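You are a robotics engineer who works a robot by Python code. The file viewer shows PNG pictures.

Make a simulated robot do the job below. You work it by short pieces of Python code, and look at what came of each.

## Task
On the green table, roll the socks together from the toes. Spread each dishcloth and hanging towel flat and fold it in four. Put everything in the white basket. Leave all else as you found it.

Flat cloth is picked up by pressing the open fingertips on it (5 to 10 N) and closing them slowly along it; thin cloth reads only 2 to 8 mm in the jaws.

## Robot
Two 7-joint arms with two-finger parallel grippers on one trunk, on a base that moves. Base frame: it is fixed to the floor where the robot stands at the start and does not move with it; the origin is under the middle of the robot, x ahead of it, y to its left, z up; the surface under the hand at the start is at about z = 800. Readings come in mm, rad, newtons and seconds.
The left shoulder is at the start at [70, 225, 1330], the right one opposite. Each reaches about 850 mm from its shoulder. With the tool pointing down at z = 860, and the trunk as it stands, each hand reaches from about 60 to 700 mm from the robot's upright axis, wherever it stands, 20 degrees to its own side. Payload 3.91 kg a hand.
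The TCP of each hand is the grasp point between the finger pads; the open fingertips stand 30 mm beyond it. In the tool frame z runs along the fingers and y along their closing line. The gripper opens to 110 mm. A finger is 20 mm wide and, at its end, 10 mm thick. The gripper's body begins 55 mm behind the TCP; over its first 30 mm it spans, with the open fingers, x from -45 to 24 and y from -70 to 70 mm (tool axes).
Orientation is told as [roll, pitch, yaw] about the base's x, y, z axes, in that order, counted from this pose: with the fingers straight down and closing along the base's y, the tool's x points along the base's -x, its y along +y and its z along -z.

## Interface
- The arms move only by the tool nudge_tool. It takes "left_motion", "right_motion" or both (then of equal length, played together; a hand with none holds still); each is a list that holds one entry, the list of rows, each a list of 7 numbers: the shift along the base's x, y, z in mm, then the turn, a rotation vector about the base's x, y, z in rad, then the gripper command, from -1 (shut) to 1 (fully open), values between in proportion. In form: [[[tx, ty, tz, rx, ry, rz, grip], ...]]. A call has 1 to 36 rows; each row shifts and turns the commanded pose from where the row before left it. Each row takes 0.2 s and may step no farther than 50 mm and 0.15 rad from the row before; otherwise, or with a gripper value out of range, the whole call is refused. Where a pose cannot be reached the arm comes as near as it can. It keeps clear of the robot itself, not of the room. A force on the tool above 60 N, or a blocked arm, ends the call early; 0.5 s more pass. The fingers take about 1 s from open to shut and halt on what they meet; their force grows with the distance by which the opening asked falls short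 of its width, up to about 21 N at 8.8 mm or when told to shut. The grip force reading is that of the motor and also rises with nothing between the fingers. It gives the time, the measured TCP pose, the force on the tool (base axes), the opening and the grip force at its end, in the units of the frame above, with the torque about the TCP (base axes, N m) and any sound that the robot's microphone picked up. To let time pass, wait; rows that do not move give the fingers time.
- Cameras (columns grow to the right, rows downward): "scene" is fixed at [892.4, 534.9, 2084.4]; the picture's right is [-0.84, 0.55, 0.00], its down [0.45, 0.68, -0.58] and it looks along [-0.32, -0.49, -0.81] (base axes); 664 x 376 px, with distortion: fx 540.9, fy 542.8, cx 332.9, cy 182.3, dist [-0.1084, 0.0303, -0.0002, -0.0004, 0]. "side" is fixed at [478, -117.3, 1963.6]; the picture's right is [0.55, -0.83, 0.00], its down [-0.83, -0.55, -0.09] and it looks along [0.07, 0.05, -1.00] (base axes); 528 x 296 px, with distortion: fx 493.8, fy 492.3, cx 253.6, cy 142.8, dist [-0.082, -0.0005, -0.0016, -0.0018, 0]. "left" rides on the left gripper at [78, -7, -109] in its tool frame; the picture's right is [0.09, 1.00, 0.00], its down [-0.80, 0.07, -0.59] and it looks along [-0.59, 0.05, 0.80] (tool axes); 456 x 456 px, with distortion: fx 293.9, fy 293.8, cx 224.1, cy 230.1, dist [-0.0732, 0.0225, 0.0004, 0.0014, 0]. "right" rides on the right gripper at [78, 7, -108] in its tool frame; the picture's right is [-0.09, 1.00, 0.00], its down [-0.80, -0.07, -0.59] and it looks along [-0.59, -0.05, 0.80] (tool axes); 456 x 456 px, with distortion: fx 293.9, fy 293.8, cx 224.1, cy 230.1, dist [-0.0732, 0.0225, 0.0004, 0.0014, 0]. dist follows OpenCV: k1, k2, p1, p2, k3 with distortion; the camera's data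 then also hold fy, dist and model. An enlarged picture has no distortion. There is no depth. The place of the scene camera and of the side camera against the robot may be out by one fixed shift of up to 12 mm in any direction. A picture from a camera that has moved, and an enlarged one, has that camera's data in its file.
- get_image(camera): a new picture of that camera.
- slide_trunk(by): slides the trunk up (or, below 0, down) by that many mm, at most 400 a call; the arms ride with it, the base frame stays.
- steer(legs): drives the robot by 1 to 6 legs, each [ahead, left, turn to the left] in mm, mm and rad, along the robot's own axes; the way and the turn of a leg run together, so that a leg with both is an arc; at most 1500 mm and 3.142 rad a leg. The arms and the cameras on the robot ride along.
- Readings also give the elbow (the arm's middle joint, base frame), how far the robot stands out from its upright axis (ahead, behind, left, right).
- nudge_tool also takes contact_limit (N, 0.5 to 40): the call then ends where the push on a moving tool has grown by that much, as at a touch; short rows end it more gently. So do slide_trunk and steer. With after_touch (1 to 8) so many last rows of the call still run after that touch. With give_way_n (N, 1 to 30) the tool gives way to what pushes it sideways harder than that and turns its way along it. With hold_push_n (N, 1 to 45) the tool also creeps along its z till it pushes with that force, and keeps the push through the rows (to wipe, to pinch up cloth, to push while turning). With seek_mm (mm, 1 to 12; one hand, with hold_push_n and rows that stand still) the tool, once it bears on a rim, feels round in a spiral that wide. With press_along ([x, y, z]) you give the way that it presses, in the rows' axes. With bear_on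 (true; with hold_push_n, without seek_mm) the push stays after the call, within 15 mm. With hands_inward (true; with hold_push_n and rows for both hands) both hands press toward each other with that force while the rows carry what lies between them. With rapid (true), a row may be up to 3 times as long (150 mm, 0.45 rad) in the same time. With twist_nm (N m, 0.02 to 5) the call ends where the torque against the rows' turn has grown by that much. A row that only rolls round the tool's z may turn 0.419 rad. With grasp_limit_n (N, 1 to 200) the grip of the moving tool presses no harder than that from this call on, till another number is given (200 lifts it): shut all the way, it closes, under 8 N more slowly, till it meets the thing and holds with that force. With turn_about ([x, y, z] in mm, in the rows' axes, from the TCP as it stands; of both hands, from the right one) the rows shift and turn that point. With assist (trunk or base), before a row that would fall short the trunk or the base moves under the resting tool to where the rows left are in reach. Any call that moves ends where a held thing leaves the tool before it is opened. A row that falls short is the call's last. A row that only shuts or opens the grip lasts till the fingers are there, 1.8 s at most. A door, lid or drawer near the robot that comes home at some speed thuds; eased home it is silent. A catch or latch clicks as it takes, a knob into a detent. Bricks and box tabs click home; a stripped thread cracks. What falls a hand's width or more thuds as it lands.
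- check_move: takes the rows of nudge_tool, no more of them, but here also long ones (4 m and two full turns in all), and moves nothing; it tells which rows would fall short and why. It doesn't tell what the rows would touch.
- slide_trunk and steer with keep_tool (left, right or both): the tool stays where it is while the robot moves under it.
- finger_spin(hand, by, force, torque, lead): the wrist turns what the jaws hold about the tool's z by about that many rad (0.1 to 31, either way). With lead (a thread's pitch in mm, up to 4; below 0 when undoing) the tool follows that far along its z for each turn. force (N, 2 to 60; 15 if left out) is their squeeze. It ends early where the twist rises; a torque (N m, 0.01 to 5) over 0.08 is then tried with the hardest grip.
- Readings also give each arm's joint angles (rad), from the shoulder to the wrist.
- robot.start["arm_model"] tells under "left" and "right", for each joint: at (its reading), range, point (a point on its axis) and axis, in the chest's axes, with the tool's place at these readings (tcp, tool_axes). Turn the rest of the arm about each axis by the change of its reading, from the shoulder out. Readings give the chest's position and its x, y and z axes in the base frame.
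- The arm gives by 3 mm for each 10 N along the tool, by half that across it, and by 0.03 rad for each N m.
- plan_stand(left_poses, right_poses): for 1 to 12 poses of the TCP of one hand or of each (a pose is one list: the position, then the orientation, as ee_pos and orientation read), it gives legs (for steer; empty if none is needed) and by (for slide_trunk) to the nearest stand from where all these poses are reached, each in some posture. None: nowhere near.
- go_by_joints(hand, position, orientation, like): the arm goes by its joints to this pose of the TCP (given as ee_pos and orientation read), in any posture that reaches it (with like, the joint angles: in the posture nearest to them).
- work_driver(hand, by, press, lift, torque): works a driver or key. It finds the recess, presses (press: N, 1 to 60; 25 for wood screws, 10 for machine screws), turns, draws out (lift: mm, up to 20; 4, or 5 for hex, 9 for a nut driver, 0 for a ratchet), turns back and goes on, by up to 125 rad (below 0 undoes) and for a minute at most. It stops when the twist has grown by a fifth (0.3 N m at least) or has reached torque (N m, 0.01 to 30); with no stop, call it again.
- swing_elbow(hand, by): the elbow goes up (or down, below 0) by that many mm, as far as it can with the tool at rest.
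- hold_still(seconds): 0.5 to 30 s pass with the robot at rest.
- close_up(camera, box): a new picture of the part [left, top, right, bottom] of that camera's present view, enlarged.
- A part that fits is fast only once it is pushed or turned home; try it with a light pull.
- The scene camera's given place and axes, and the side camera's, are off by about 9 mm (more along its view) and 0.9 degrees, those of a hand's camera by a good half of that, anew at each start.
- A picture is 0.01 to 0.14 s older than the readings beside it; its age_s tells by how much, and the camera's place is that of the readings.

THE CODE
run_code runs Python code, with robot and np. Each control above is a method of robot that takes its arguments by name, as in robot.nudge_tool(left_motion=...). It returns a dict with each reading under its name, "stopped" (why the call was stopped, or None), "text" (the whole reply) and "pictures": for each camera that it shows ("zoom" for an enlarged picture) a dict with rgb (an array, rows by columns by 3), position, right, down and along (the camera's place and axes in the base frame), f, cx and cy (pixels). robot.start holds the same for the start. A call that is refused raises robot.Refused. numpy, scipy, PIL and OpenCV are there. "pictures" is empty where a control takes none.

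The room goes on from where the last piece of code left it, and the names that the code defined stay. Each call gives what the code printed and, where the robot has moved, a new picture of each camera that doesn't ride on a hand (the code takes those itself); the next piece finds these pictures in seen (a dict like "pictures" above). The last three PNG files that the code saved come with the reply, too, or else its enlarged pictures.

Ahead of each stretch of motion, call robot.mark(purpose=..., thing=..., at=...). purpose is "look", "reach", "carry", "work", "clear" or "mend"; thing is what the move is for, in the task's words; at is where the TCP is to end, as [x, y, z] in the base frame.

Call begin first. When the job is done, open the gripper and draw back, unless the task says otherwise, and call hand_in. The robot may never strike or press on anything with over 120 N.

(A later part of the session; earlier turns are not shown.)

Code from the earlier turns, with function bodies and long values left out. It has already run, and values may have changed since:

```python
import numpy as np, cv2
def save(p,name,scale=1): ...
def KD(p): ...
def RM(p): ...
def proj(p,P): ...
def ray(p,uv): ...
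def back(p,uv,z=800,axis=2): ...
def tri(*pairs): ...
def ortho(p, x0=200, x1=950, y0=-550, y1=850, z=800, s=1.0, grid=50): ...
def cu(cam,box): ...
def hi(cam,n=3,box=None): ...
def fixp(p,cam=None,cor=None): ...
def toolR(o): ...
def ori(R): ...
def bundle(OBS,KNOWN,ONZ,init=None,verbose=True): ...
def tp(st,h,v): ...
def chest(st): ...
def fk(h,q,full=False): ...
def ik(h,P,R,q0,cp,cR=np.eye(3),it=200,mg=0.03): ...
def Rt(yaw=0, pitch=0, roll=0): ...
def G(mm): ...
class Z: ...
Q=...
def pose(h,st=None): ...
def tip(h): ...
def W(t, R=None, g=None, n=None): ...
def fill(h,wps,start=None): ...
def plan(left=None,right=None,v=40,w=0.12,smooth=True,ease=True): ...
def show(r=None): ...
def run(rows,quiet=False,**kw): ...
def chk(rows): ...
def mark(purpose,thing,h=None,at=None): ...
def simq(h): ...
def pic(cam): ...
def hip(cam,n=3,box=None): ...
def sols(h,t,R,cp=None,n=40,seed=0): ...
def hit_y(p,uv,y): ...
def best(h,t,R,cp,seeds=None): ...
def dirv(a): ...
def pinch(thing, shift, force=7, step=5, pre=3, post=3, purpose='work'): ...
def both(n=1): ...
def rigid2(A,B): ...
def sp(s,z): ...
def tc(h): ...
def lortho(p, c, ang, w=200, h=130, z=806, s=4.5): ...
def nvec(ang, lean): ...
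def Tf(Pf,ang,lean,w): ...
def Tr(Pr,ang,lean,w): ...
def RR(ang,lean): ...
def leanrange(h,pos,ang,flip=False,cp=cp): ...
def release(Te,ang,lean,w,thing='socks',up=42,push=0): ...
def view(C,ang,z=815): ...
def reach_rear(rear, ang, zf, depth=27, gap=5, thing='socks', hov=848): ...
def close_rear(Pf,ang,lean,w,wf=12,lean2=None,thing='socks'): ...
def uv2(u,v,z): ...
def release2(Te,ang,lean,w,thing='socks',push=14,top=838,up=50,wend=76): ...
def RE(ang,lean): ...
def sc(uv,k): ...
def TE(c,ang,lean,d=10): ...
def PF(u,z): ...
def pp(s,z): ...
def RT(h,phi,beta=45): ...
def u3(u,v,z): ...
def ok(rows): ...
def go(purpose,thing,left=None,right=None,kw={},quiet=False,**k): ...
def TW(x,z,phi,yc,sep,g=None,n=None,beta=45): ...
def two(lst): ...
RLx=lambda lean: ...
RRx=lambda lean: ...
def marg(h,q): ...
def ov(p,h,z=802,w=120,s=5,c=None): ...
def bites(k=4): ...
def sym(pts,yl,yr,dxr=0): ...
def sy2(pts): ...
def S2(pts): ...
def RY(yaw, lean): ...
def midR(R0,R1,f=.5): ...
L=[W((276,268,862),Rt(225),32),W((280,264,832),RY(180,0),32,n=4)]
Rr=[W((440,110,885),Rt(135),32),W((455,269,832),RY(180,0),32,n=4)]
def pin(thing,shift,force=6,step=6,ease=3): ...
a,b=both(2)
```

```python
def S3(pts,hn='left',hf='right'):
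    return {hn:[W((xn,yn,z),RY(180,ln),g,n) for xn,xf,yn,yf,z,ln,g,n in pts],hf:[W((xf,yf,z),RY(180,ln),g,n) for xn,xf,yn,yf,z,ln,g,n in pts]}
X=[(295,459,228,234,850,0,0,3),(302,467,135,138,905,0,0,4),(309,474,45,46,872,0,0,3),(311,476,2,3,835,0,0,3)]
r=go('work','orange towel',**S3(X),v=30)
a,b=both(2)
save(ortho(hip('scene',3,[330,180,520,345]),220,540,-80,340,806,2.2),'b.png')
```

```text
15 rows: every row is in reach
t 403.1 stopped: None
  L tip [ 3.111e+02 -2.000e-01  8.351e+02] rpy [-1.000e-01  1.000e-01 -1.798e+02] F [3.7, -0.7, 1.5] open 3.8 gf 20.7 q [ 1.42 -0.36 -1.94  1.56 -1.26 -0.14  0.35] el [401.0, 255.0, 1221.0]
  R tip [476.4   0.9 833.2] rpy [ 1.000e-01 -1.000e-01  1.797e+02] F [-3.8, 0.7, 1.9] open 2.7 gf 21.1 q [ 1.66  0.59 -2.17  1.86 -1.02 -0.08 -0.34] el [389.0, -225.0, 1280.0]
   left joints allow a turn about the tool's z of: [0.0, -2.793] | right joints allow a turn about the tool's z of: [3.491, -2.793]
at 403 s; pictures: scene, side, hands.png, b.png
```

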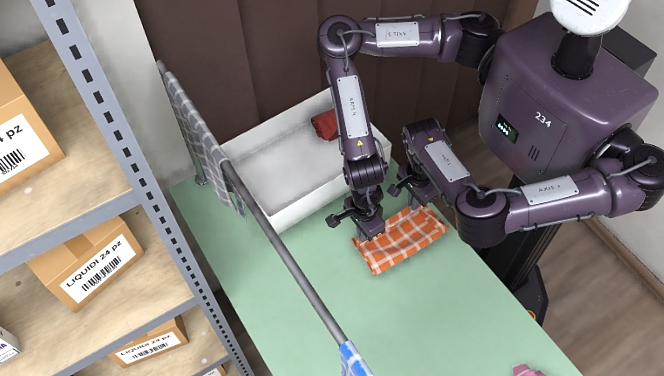

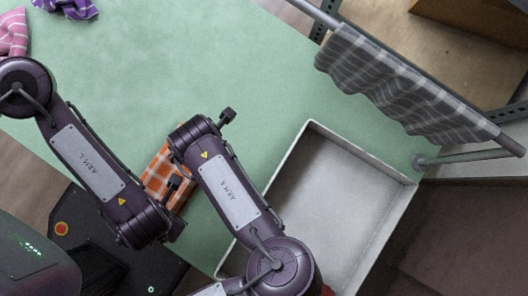

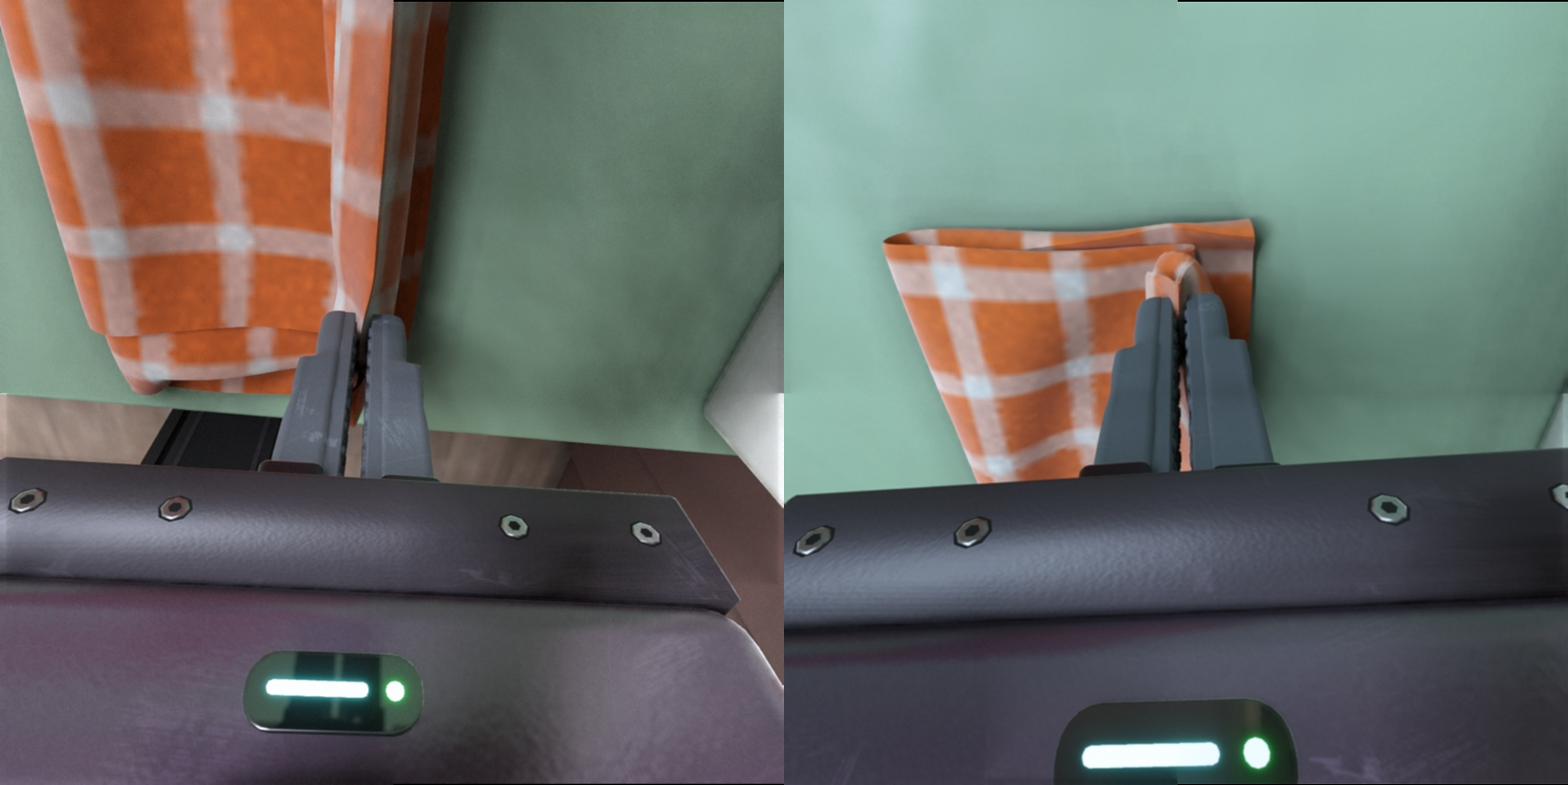

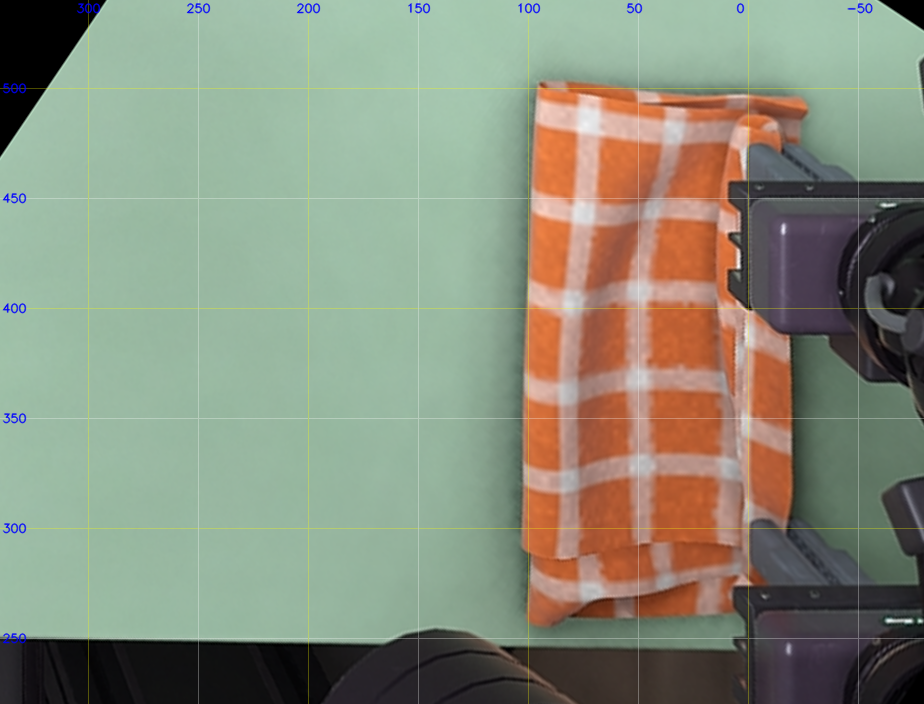

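```python
X=[(311,477,4,5,821,0,0,3),(311,477,-2,-1,823,0,34,3),(311,477,0,0,865,0,36,3)]
r=go('work','orange towel',**S3(X),v=30)
a,b=both(2)
save(ortho(hip('scene',4,[330,180,470,300]),220,540,-80,200,806,2.6),'b.png')
```

```text
10 rows: every row is in reach
t 406.2 stopped: None
  L tip [310.3   2.8 863.3] rpy [ -0.2  -0.2 179.8] F [0.5, -1.0, 2.3] open 35.1 gf 0.0 q [ 1.47 -0.34 -1.87  1.61 -1.31 -0.11  0.38] el [405.0, 261.0, 1234.0]
  R tip [477.9   1.5 864.6] rpy [   0.     0.2 -179.8] F [-0.8, -0.3, 1.1] open 34.0 gf 0.1 q [ 1.72  0.62 -2.14  1.92 -1.08 -0.04 -0.32] el [383.0, -232.0, 1296.0]
   left joints allow a turn about the tool's z of: [0.698, -2.618] | right joints allow a turn about the tool's z of: [3.491, -2.793]
at 406 s; pictures: scene, side, hands.png, b.png
```

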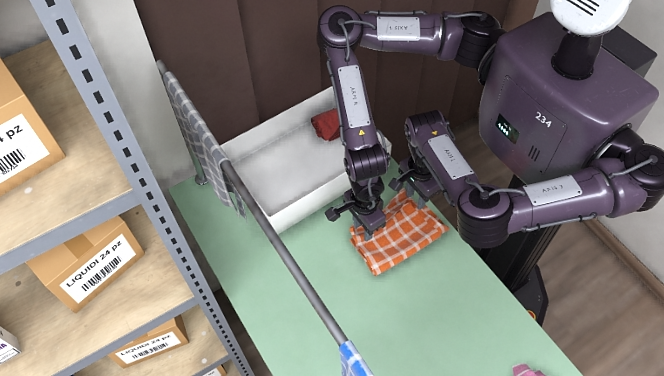

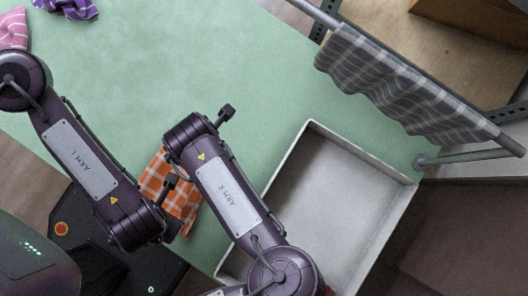

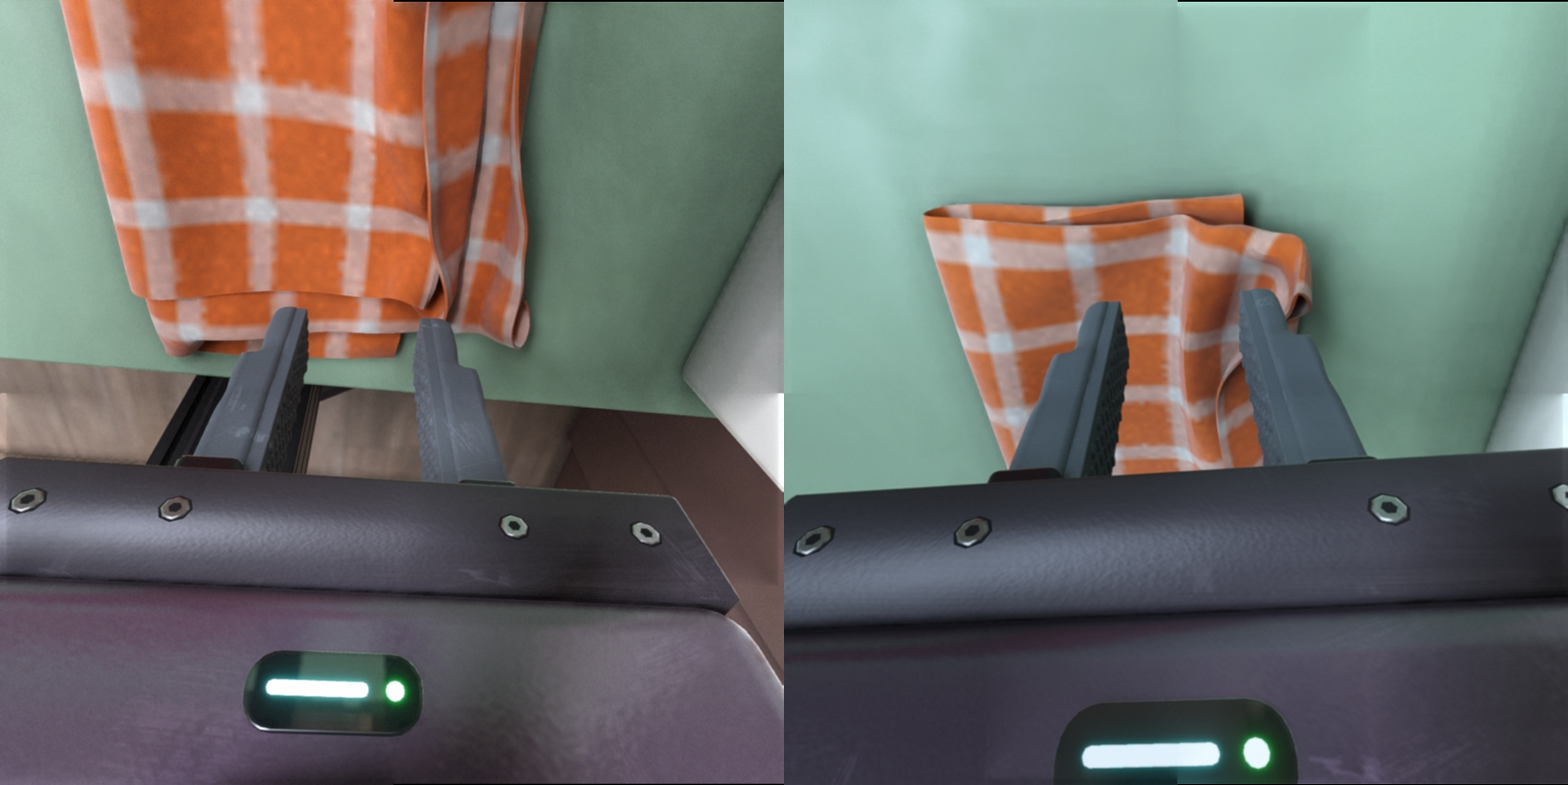

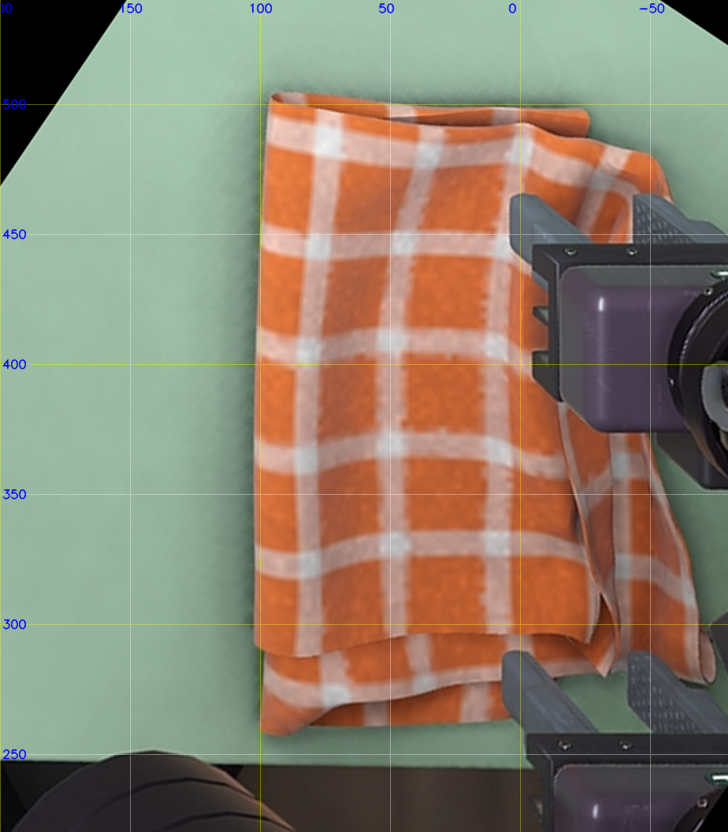

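```python
A=hip('left',4,[190,60,340,230]);B=hip('right',4,[200,95,340,280])
save(A,'a.png');save(B,'b.png')
S=hip('scene',6,[340,185,455,282]);save(S,'c.png')
```

```text
at 406 s; pictures: a.png, b.png, c.png
```

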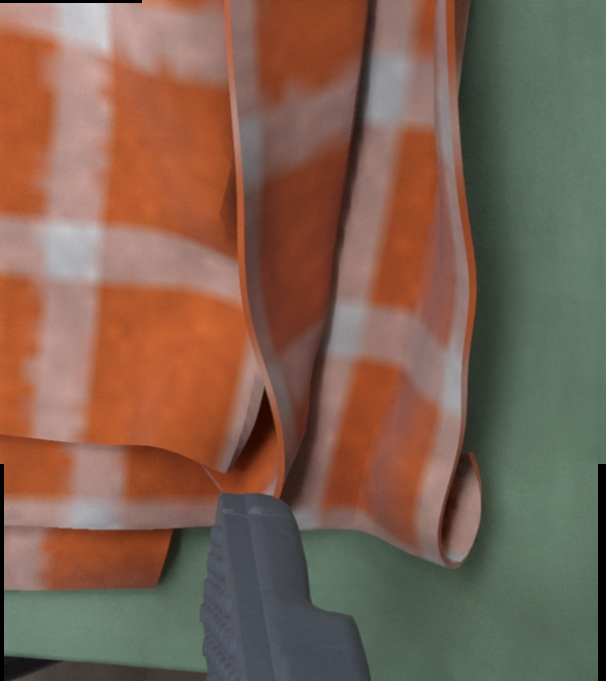

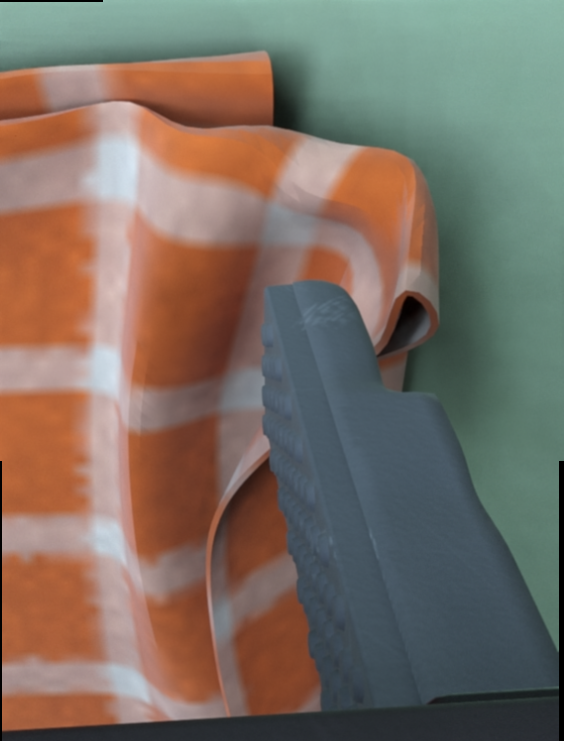

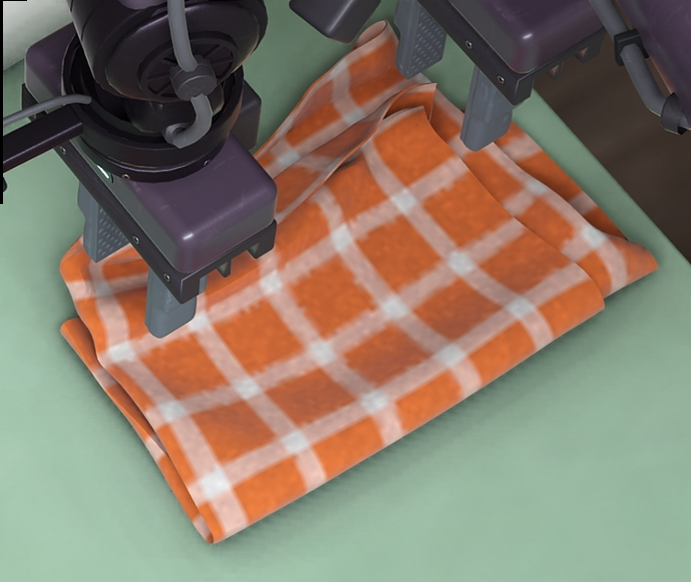

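```python
print('stripe x',tri((A,(75,250)),(S,(404,199))))
print('outer corner',tri((A,(278,497)),(S,(435,86))))
print('outer Z',tri((A,(226,471)),(S,(430,108))))
print('inner curl',tri((A,(450,565)),(S,(385,21))))
print('far stripe',tri((B,(115,170)),(S,(120,353))),'far bottom',tri((B,(268,52)),(S,(62,327))))
for uv in ((410,292),(437,320),(420,165),(212,540)):
    print(uv,[back(B,np.array(uv,float),z).round(0).tolist() for z in (805,815,825)])
for uv in ((238,200),(473,280),(350,200)):
    print(uv,[back(A,np.array(uv,float),z).round(0).tolist() for z in (805,815,825)])
print(back(A,np.array((160,587.)),804))
```

```text
stripe x (array([332.6,   7.3, 804.4]), [2.5, 2.5])
outer corner (array([275.5, -39.8, 783.4]), [4.9, 4.9])
outer Z (array([290.6, -25.4, 799.3]), [2.9, 2.9])
inner curl (array([275.9, -74.9, 800.1]), [1.0, 1.0])
far stripe (array([486.1,   3.9, 815. ]), [0.5, 0.5]) far bottom (array([501.7, -19.6, 818.6]), [1.3, 1.3])
(410, 292) [[457.0, -46.0, 805.0], [462.0, -44.0, 815.0], [466.0, -41.0, 825.0]]
(437, 320) [[451.0, -51.0, 805.0], [456.0, -49.0, 815.0], [461.0, -46.0, 825.0]]
(420, 165) [[480.0, -46.0, 805.0], [483.0, -44.0, 815.0], [487.0, -42.0, 825.0]]
(212, 540) [[406.0, -10.0, 805.0], [413.0, -9.0, 815.0], [420.0, -9.0, 825.0]]
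(238, 200) [[346.0, -20.0, 805.0], [348.0, -19.0, 815.0], [350.0, -18.0, 825.0]]
(473, 280) [[336.0, -62.0, 805.0], [339.0, -59.0, 815.0], [342.0, -56.0, 825.0]]
(350, 200) [[347.0, -39.0, 805.0], [349.0, -37.0, 815.0], [352.0, -35.0, 825.0]]
[268.90369018 -14.44353993 804.        ]
at 406 s; pictures: none, as the robot has not moved
```

```python
robot.mark(purpose='mend',thing='orange towel',at=list((pose('left')[0]+[0,-50,0]).round(1)))
r=robot.steer(legs=[[0,-50,0]]);Q.st=r;show()
L=[W((312,-40,840),RY(180,-5),58,n=3),W((312,-40,812),RY(180,-7),58,n=3),W((312,-44,807),RY(180,-3),0,n=8),W(None,n=2)]
Rr=[W((470,-39,840),RY(180,-5),46,n=3),W((470,-39,812),RY(180,-7),46,n=3),W((470,-42,807),RY(180,-3),0,n=8),W(None,n=2)]
L=[dict(w) for w in L]
for w in L:
    if w['t'] is not None: w['t']=w['t']+[-4,0,0]
for w in Rr:
    if w['t'] is not None: w['t']=w['t']+[2,0,0]
r=go('mend','orange towel',left=L,right=Rr,smooth=False,ease=False)
a,b=both(2);save(hip('scene',6,[340,185,455,282]),'c.png')
```

```text
t 407.8 stopped: None
  L tip [310.1 -48.4 863.5] rpy [ -0.3  -0.2 179.8] F [2.8, -1.2, 0.5] open 35.1 gf 0.0 q [ 1.47 -0.34 -1.87  1.61 -1.31 -0.11  0.38] el [405.0, 211.0, 1235.0]
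  R tip [477.7 -49.9 864.8] rpy [-1.000e-01  2.000e-01 -1.798e+02] F [-0.3, 0.3, 1.4] open 34.0 gf 0.2 q [ 1.72  0.62 -2.14  1.92 -1.08 -0.04 -0.32] el [383.0, -282.0, 1297.0]
16 rows: left hand would fall short: row 3, 4, 5, 6 (row 3: the arm would meet the robot's body; short by 7.0 mm and 0.017 rad; another posture of the arm reaches the last pose; with assist the robot looks for a place from which the rows are in reach)
Traceback (most recent call last):
  File "code120", line 10, in <module>
    r=go('mend','orange towel',left=L,right=Rr,smooth=False,ease=False)
  File "code75", line 6, in go
    if not ok(rows): raise RuntimeError('not in reach')
                     ^^^^^^^^^^^^^^^^^^^^^^^^^^^^^^^^^^
RuntimeError: not in reach
at 408 s; pictures: scene, side
```

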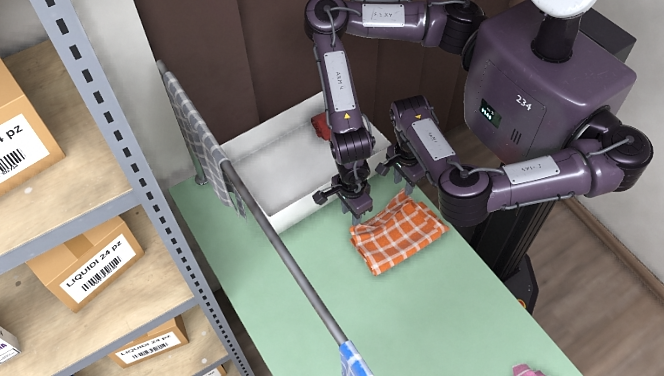

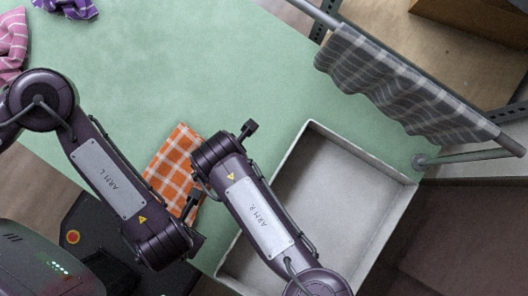

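```python
L=[W((308,-40,840),RY(180,-1),58,n=3),W((308,-40,810),RY(180,-2),58,n=3),W((308,-43,807),RY(180,-1),0,n=8),W(None,n=2)]
r=go('mend','orange towel',left=L,right=Rr,smooth=False,ease=False)
a,b=both(2);save(hip('scene',6,[340,185,455,282]),'c.png')
```

```text
16 rows: every row is in reach
t 412.0 stopped: None
  L tip [308.2 -42.1 807.5] rpy [-1.100e+00  1.000e-01  1.798e+02] F [2.5, -0.8, 2.4] open 8.4 gf 0.4 q [ 1.33 -0.35 -1.97  1.51 -1.26 -0.2   0.3 ] el [396.0, 208.0, 1196.0]
  R tip [471.9 -39.7 808.8] rpy [ -3.2   0.  179.9] F [0.0, -1.4, 6.1] open 3.2 gf 20.5 q [ 1.58  0.61 -2.17  1.84 -0.94 -0.12 -0.39] el [386.0, -280.0, 1261.0]
   left joints allow a turn about the tool's z of: [0.0, -2.793] | right joints allow a turn about the tool's z of: [3.665, -2.793]
at 412 s; pictures: scene, side, hands.png, c.png
```

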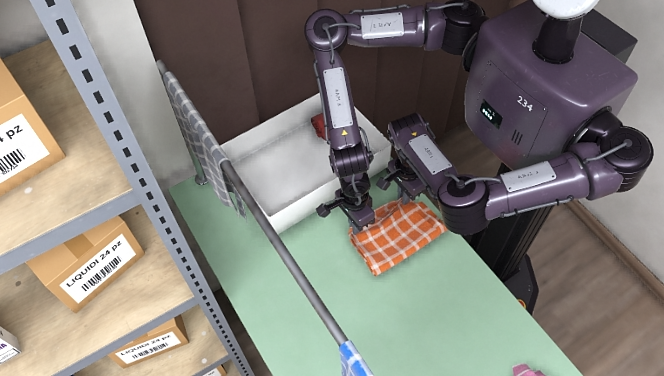

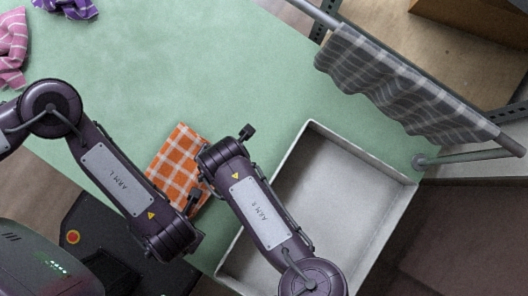

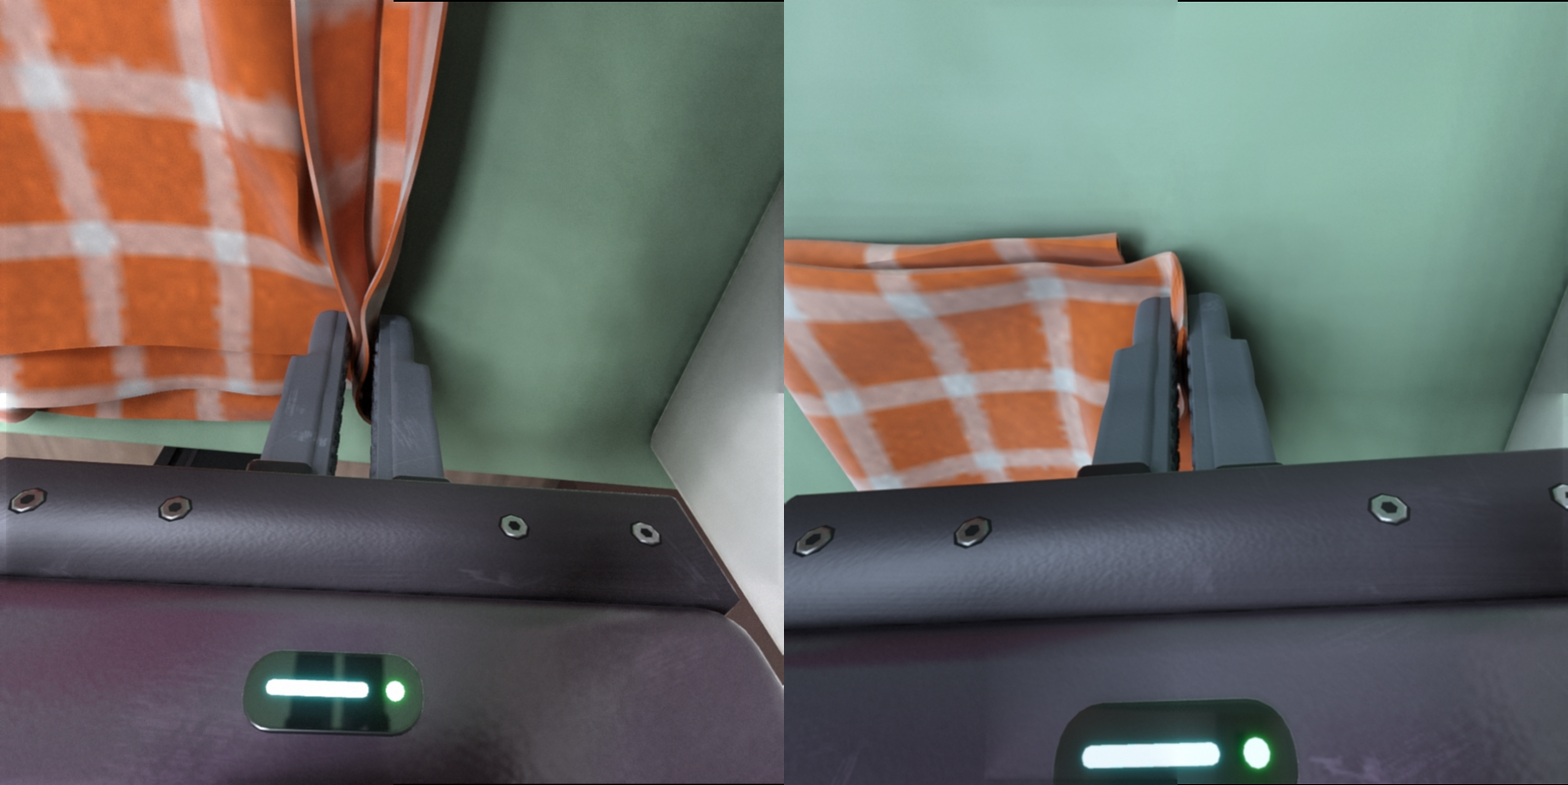

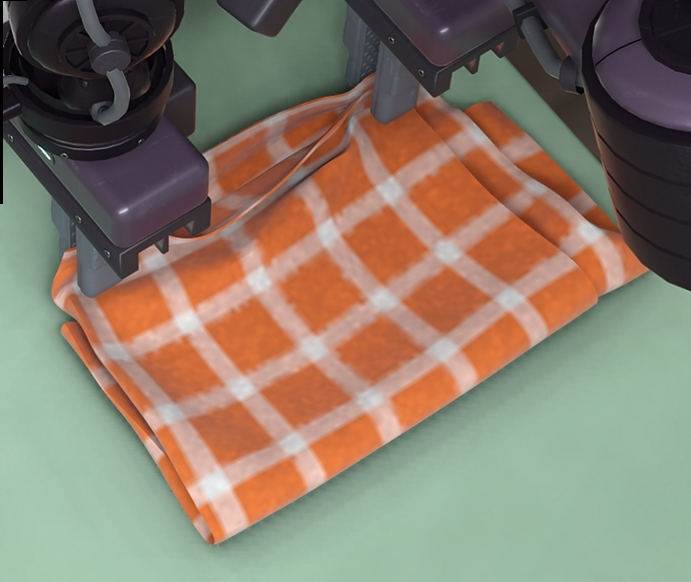

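```python
mark('mend','orange towel',at=pose('left')[0]+[0,0,2])
r=run({h:[[0,0,1,0,0,0,-1]]*2+[[0,0,0,0,0,0,-1]] for h in ('left','right')})
if r['left_grasp_force']>14:
    X=[(308,472,-15,-13,860,0,0,3),(306,470,70,72,925,0,0,4),(304,468,150,152,905,0,0,4),(304,470,85,87,915,0,0,4),(305,473,28,28,872,0,0,3),(305,475,10,8,835,0,0,3)]
    r=go('mend','orange towel',**S3(X),v=30)
a,b=both(2)
save(ortho(hip('scene',4,[330,180,470,300]),220,540,-80,200,806,2.6),'b.png')
```

```text
t 412.6 stopped: None
  L tip [308.9 -41.7 809. ] rpy [-1.100e+00  1.000e-01  1.798e+02] F [2.7, -0.8, 1.4] open 3.0 gf 13.8 q [ 1.34 -0.35 -1.96  1.51 -1.27 -0.2   0.3 ] el [397.0, 209.0, 1196.0]
  R tip [471.9 -39.6 809.8] rpy [ -3.1   0.  179.9] F [0.9, -0.5, 3.8] open 3.0 gf 20.9 q [ 1.59  0.61 -2.17  1.84 -0.95 -0.12 -0.39] el [386.0, -280.0, 1261.0]
   left joints allow a turn about the tool's z of: [0.175, -2.793] | right joints allow a turn about the tool's z of: [3.491, -2.793]
at 413 s; pictures: scene, side, hands.png, b.png
```

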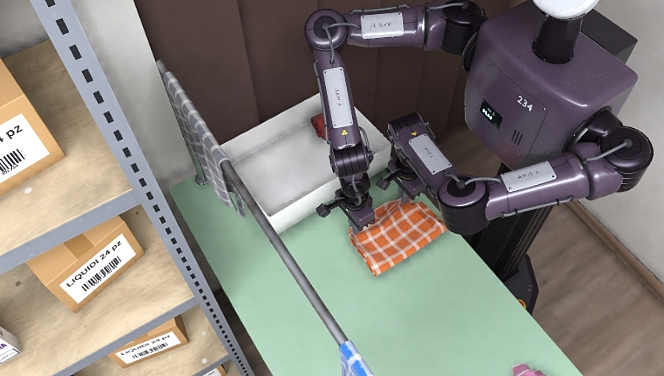

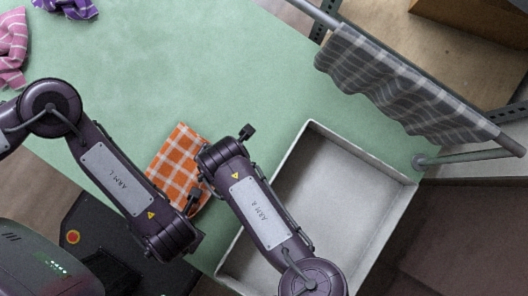

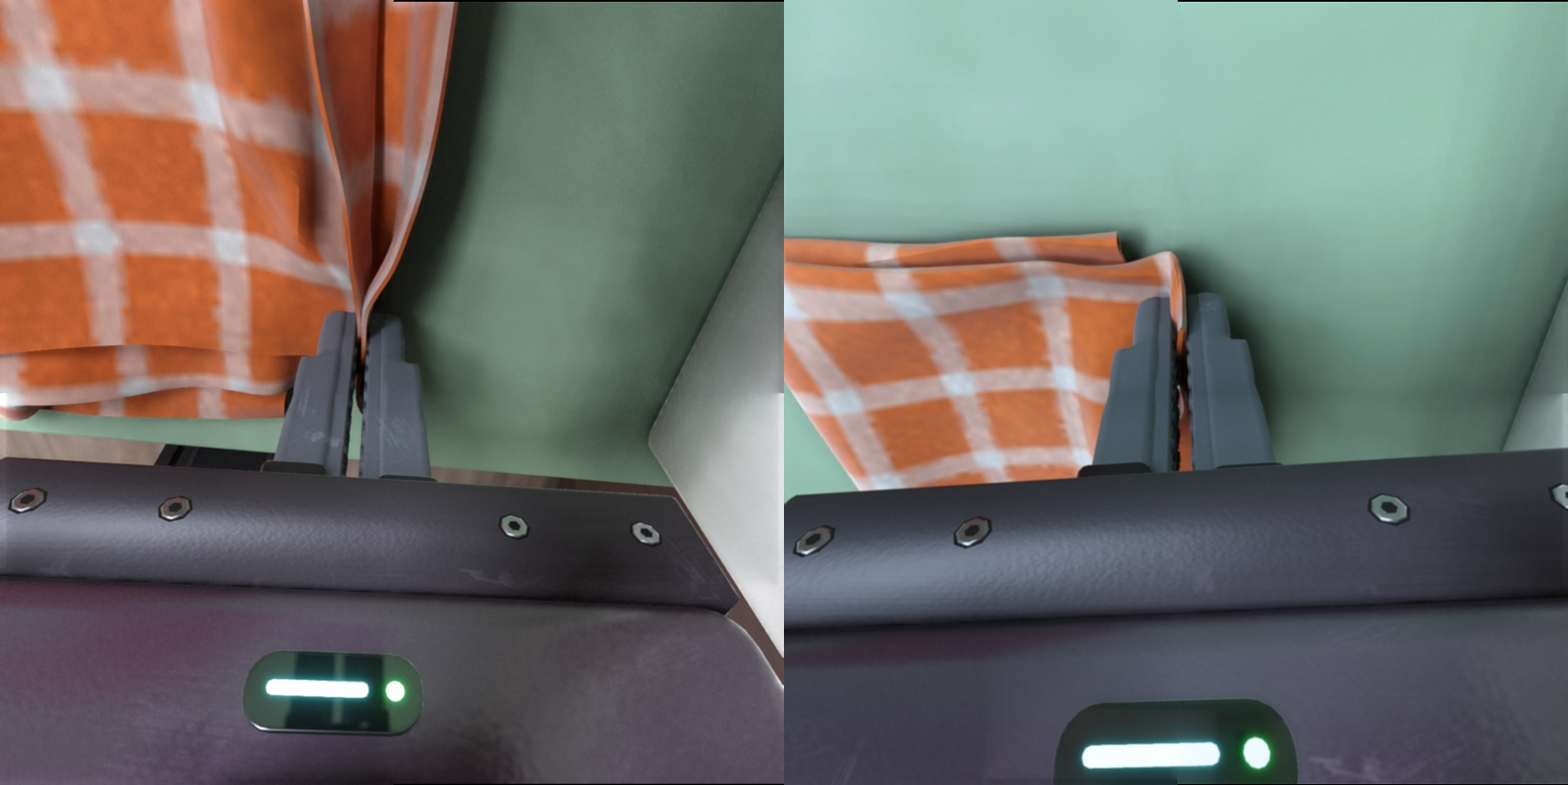

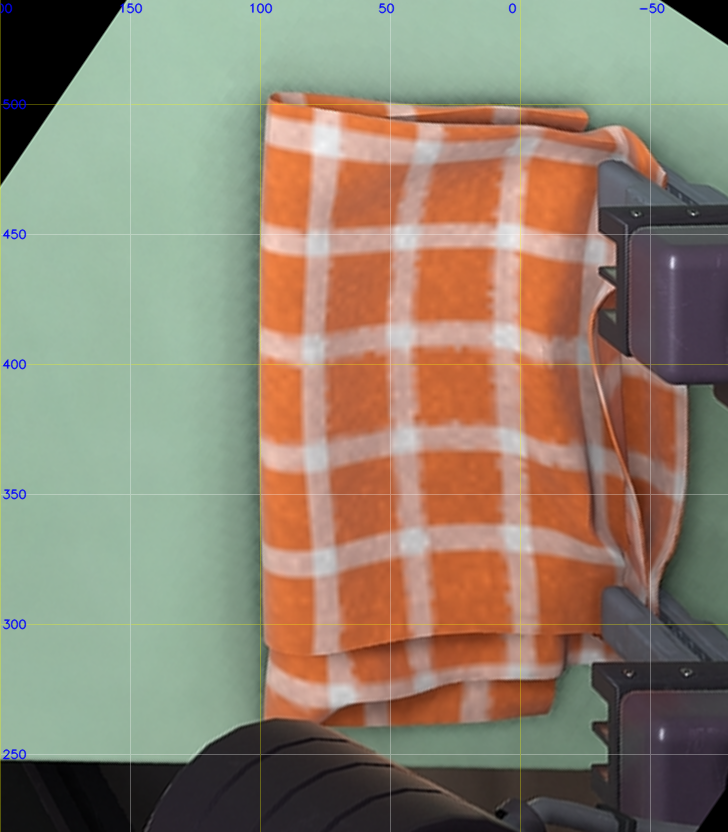

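```python
X=[(308,472,-15,-13,860,0,0,3),(306,470,70,72,925,0,0,4),(304,468,150,152,905,0,0,4),(304,470,85,87,915,0,0,4),(305,473,30,30,872,0,0,3),(305,475,14,12,838,0,0,3)]
r=go('mend','orange towel',**S3(X),v=30)
a,b=both(2)
save(ortho(hip('scene',4,[330,180,470,300]),220,540,-80,200,806,2.6),'b.png')
```

```text
22 rows: every row is in reach
t 417.3 stopped: None
  L tip [304.8  14.  838.2] rpy [ 2.000e-01  1.000e-01 -1.798e+02] F [2.1, -1.7, 2.4] open 3.0 gf 13.6 q [ 1.57 -0.22 -2.04  1.84 -1.12 -0.13  0.47] el [419.0, 244.0, 1259.0]
  R tip [475.   10.5 837.5] rpy [   0.     0.  -179.9] F [-0.6, -1.2, 1.1] open 3.0 gf 21.5 q [ 1.62  0.43 -2.1   1.81 -1.06 -0.07 -0.22] el [411.0, -230.0, 1274.0]
   left joints allow a turn about the tool's z of: [1.396, -2.618] | right joints allow a turn about the tool's z of: [3.316, -2.967]
at 417 s; pictures: scene, side, hands.png, b.png
```

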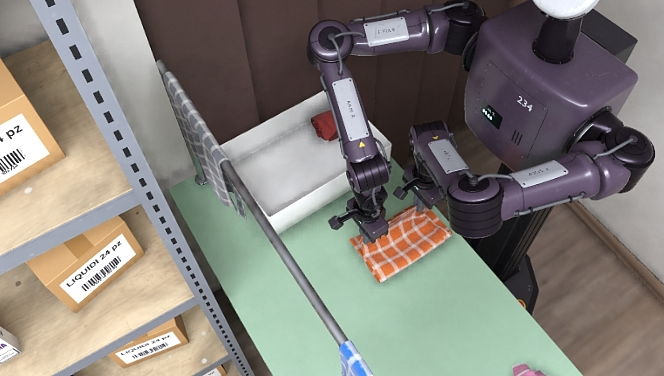

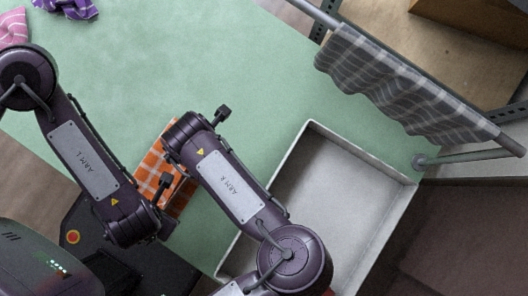

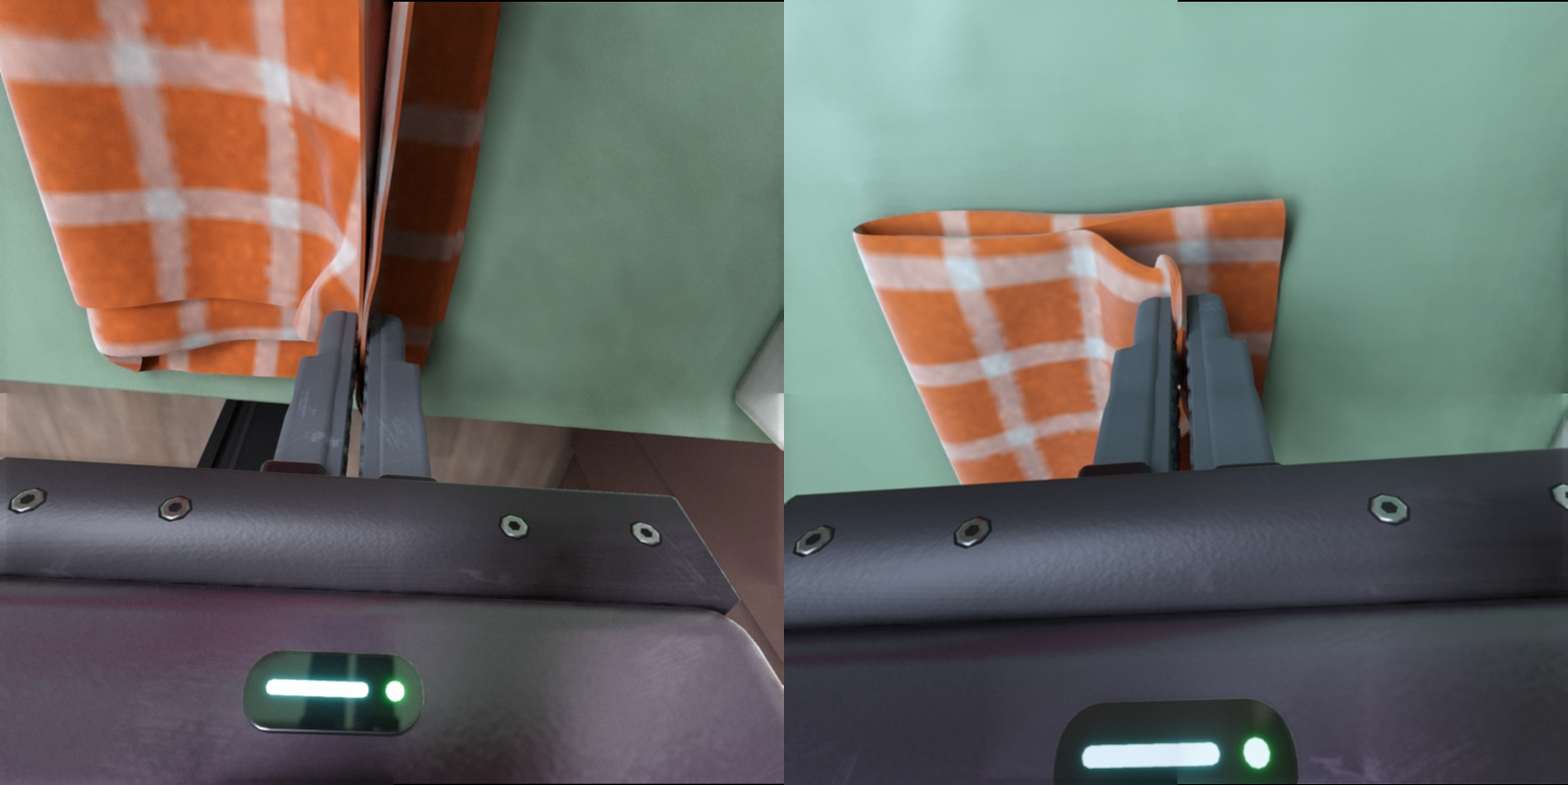

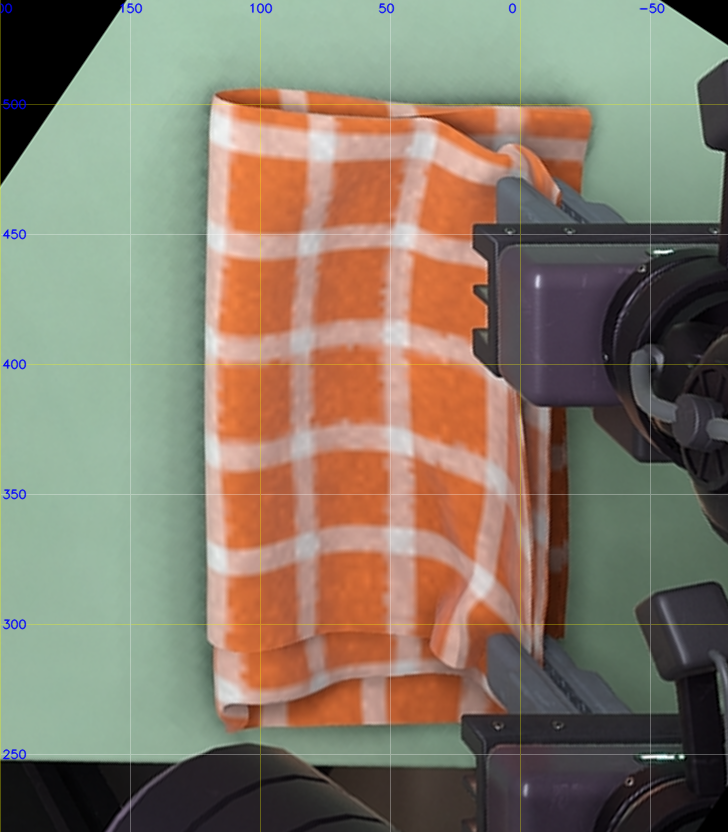

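```python
X=[(305,476,0,0,820,0,0,3),(305,476,-18,-18,822,0,30,3),(305,476,-14,-16,858,0,32,2)]
r=go('clear','orange towel',**S3(X),v=30,quiet=True)
L=[W((350,150,930),RY(180,15),34),W((400,340,960),Rt(190,0,30),40)]
Rr=[W((485,15,868),Rt(215),34),W((478,48,850),Rt(270),34)]
r=go('reach','orange towel',left=L,right=Rr)
b=hip('right',2);save(b,'a.png')
S=hip('scene',5,[335,185,465,295])
save(np.hstack([ortho(S,220,540,-80,200,808,2.4),ortho(b,220,540,-80,200,808,2.4)]),'b.png');save(S,'c.png')
```

```text
9 rows: every row is in reach
15 rows: every row is in reach
t 423.8 stopped: None
  L tip [400.1 339.4 959.3] rpy [ 3.01e+01 -1.00e-01 -1.70e+02] F [1.2, -0.5, 0.2] open 40.0 gf 0.1 q [ 1.77  1.66 -1.95  2.3  -1.06  0.22 -0.74] el [126.0, 629.0, 1259.0]
  R tip [477.6  47.6 849.9] rpy [  0.2  -0.2 -89.9] F [-1.7, -0.6, 1.8] open 33.8 gf 0.1 q [ 1.8   0.22 -2.28  1.8  -0.89  0.08 -1.62] el [421.9, -172.0, 1324.0]
   left joints allow a turn about the tool's z of: [2.269, -3.665] | right joints allow a turn about the tool's z of: [4.887, -1.571]
at 424 s; pictures: scene, side, a.png, b.png, c.png
```

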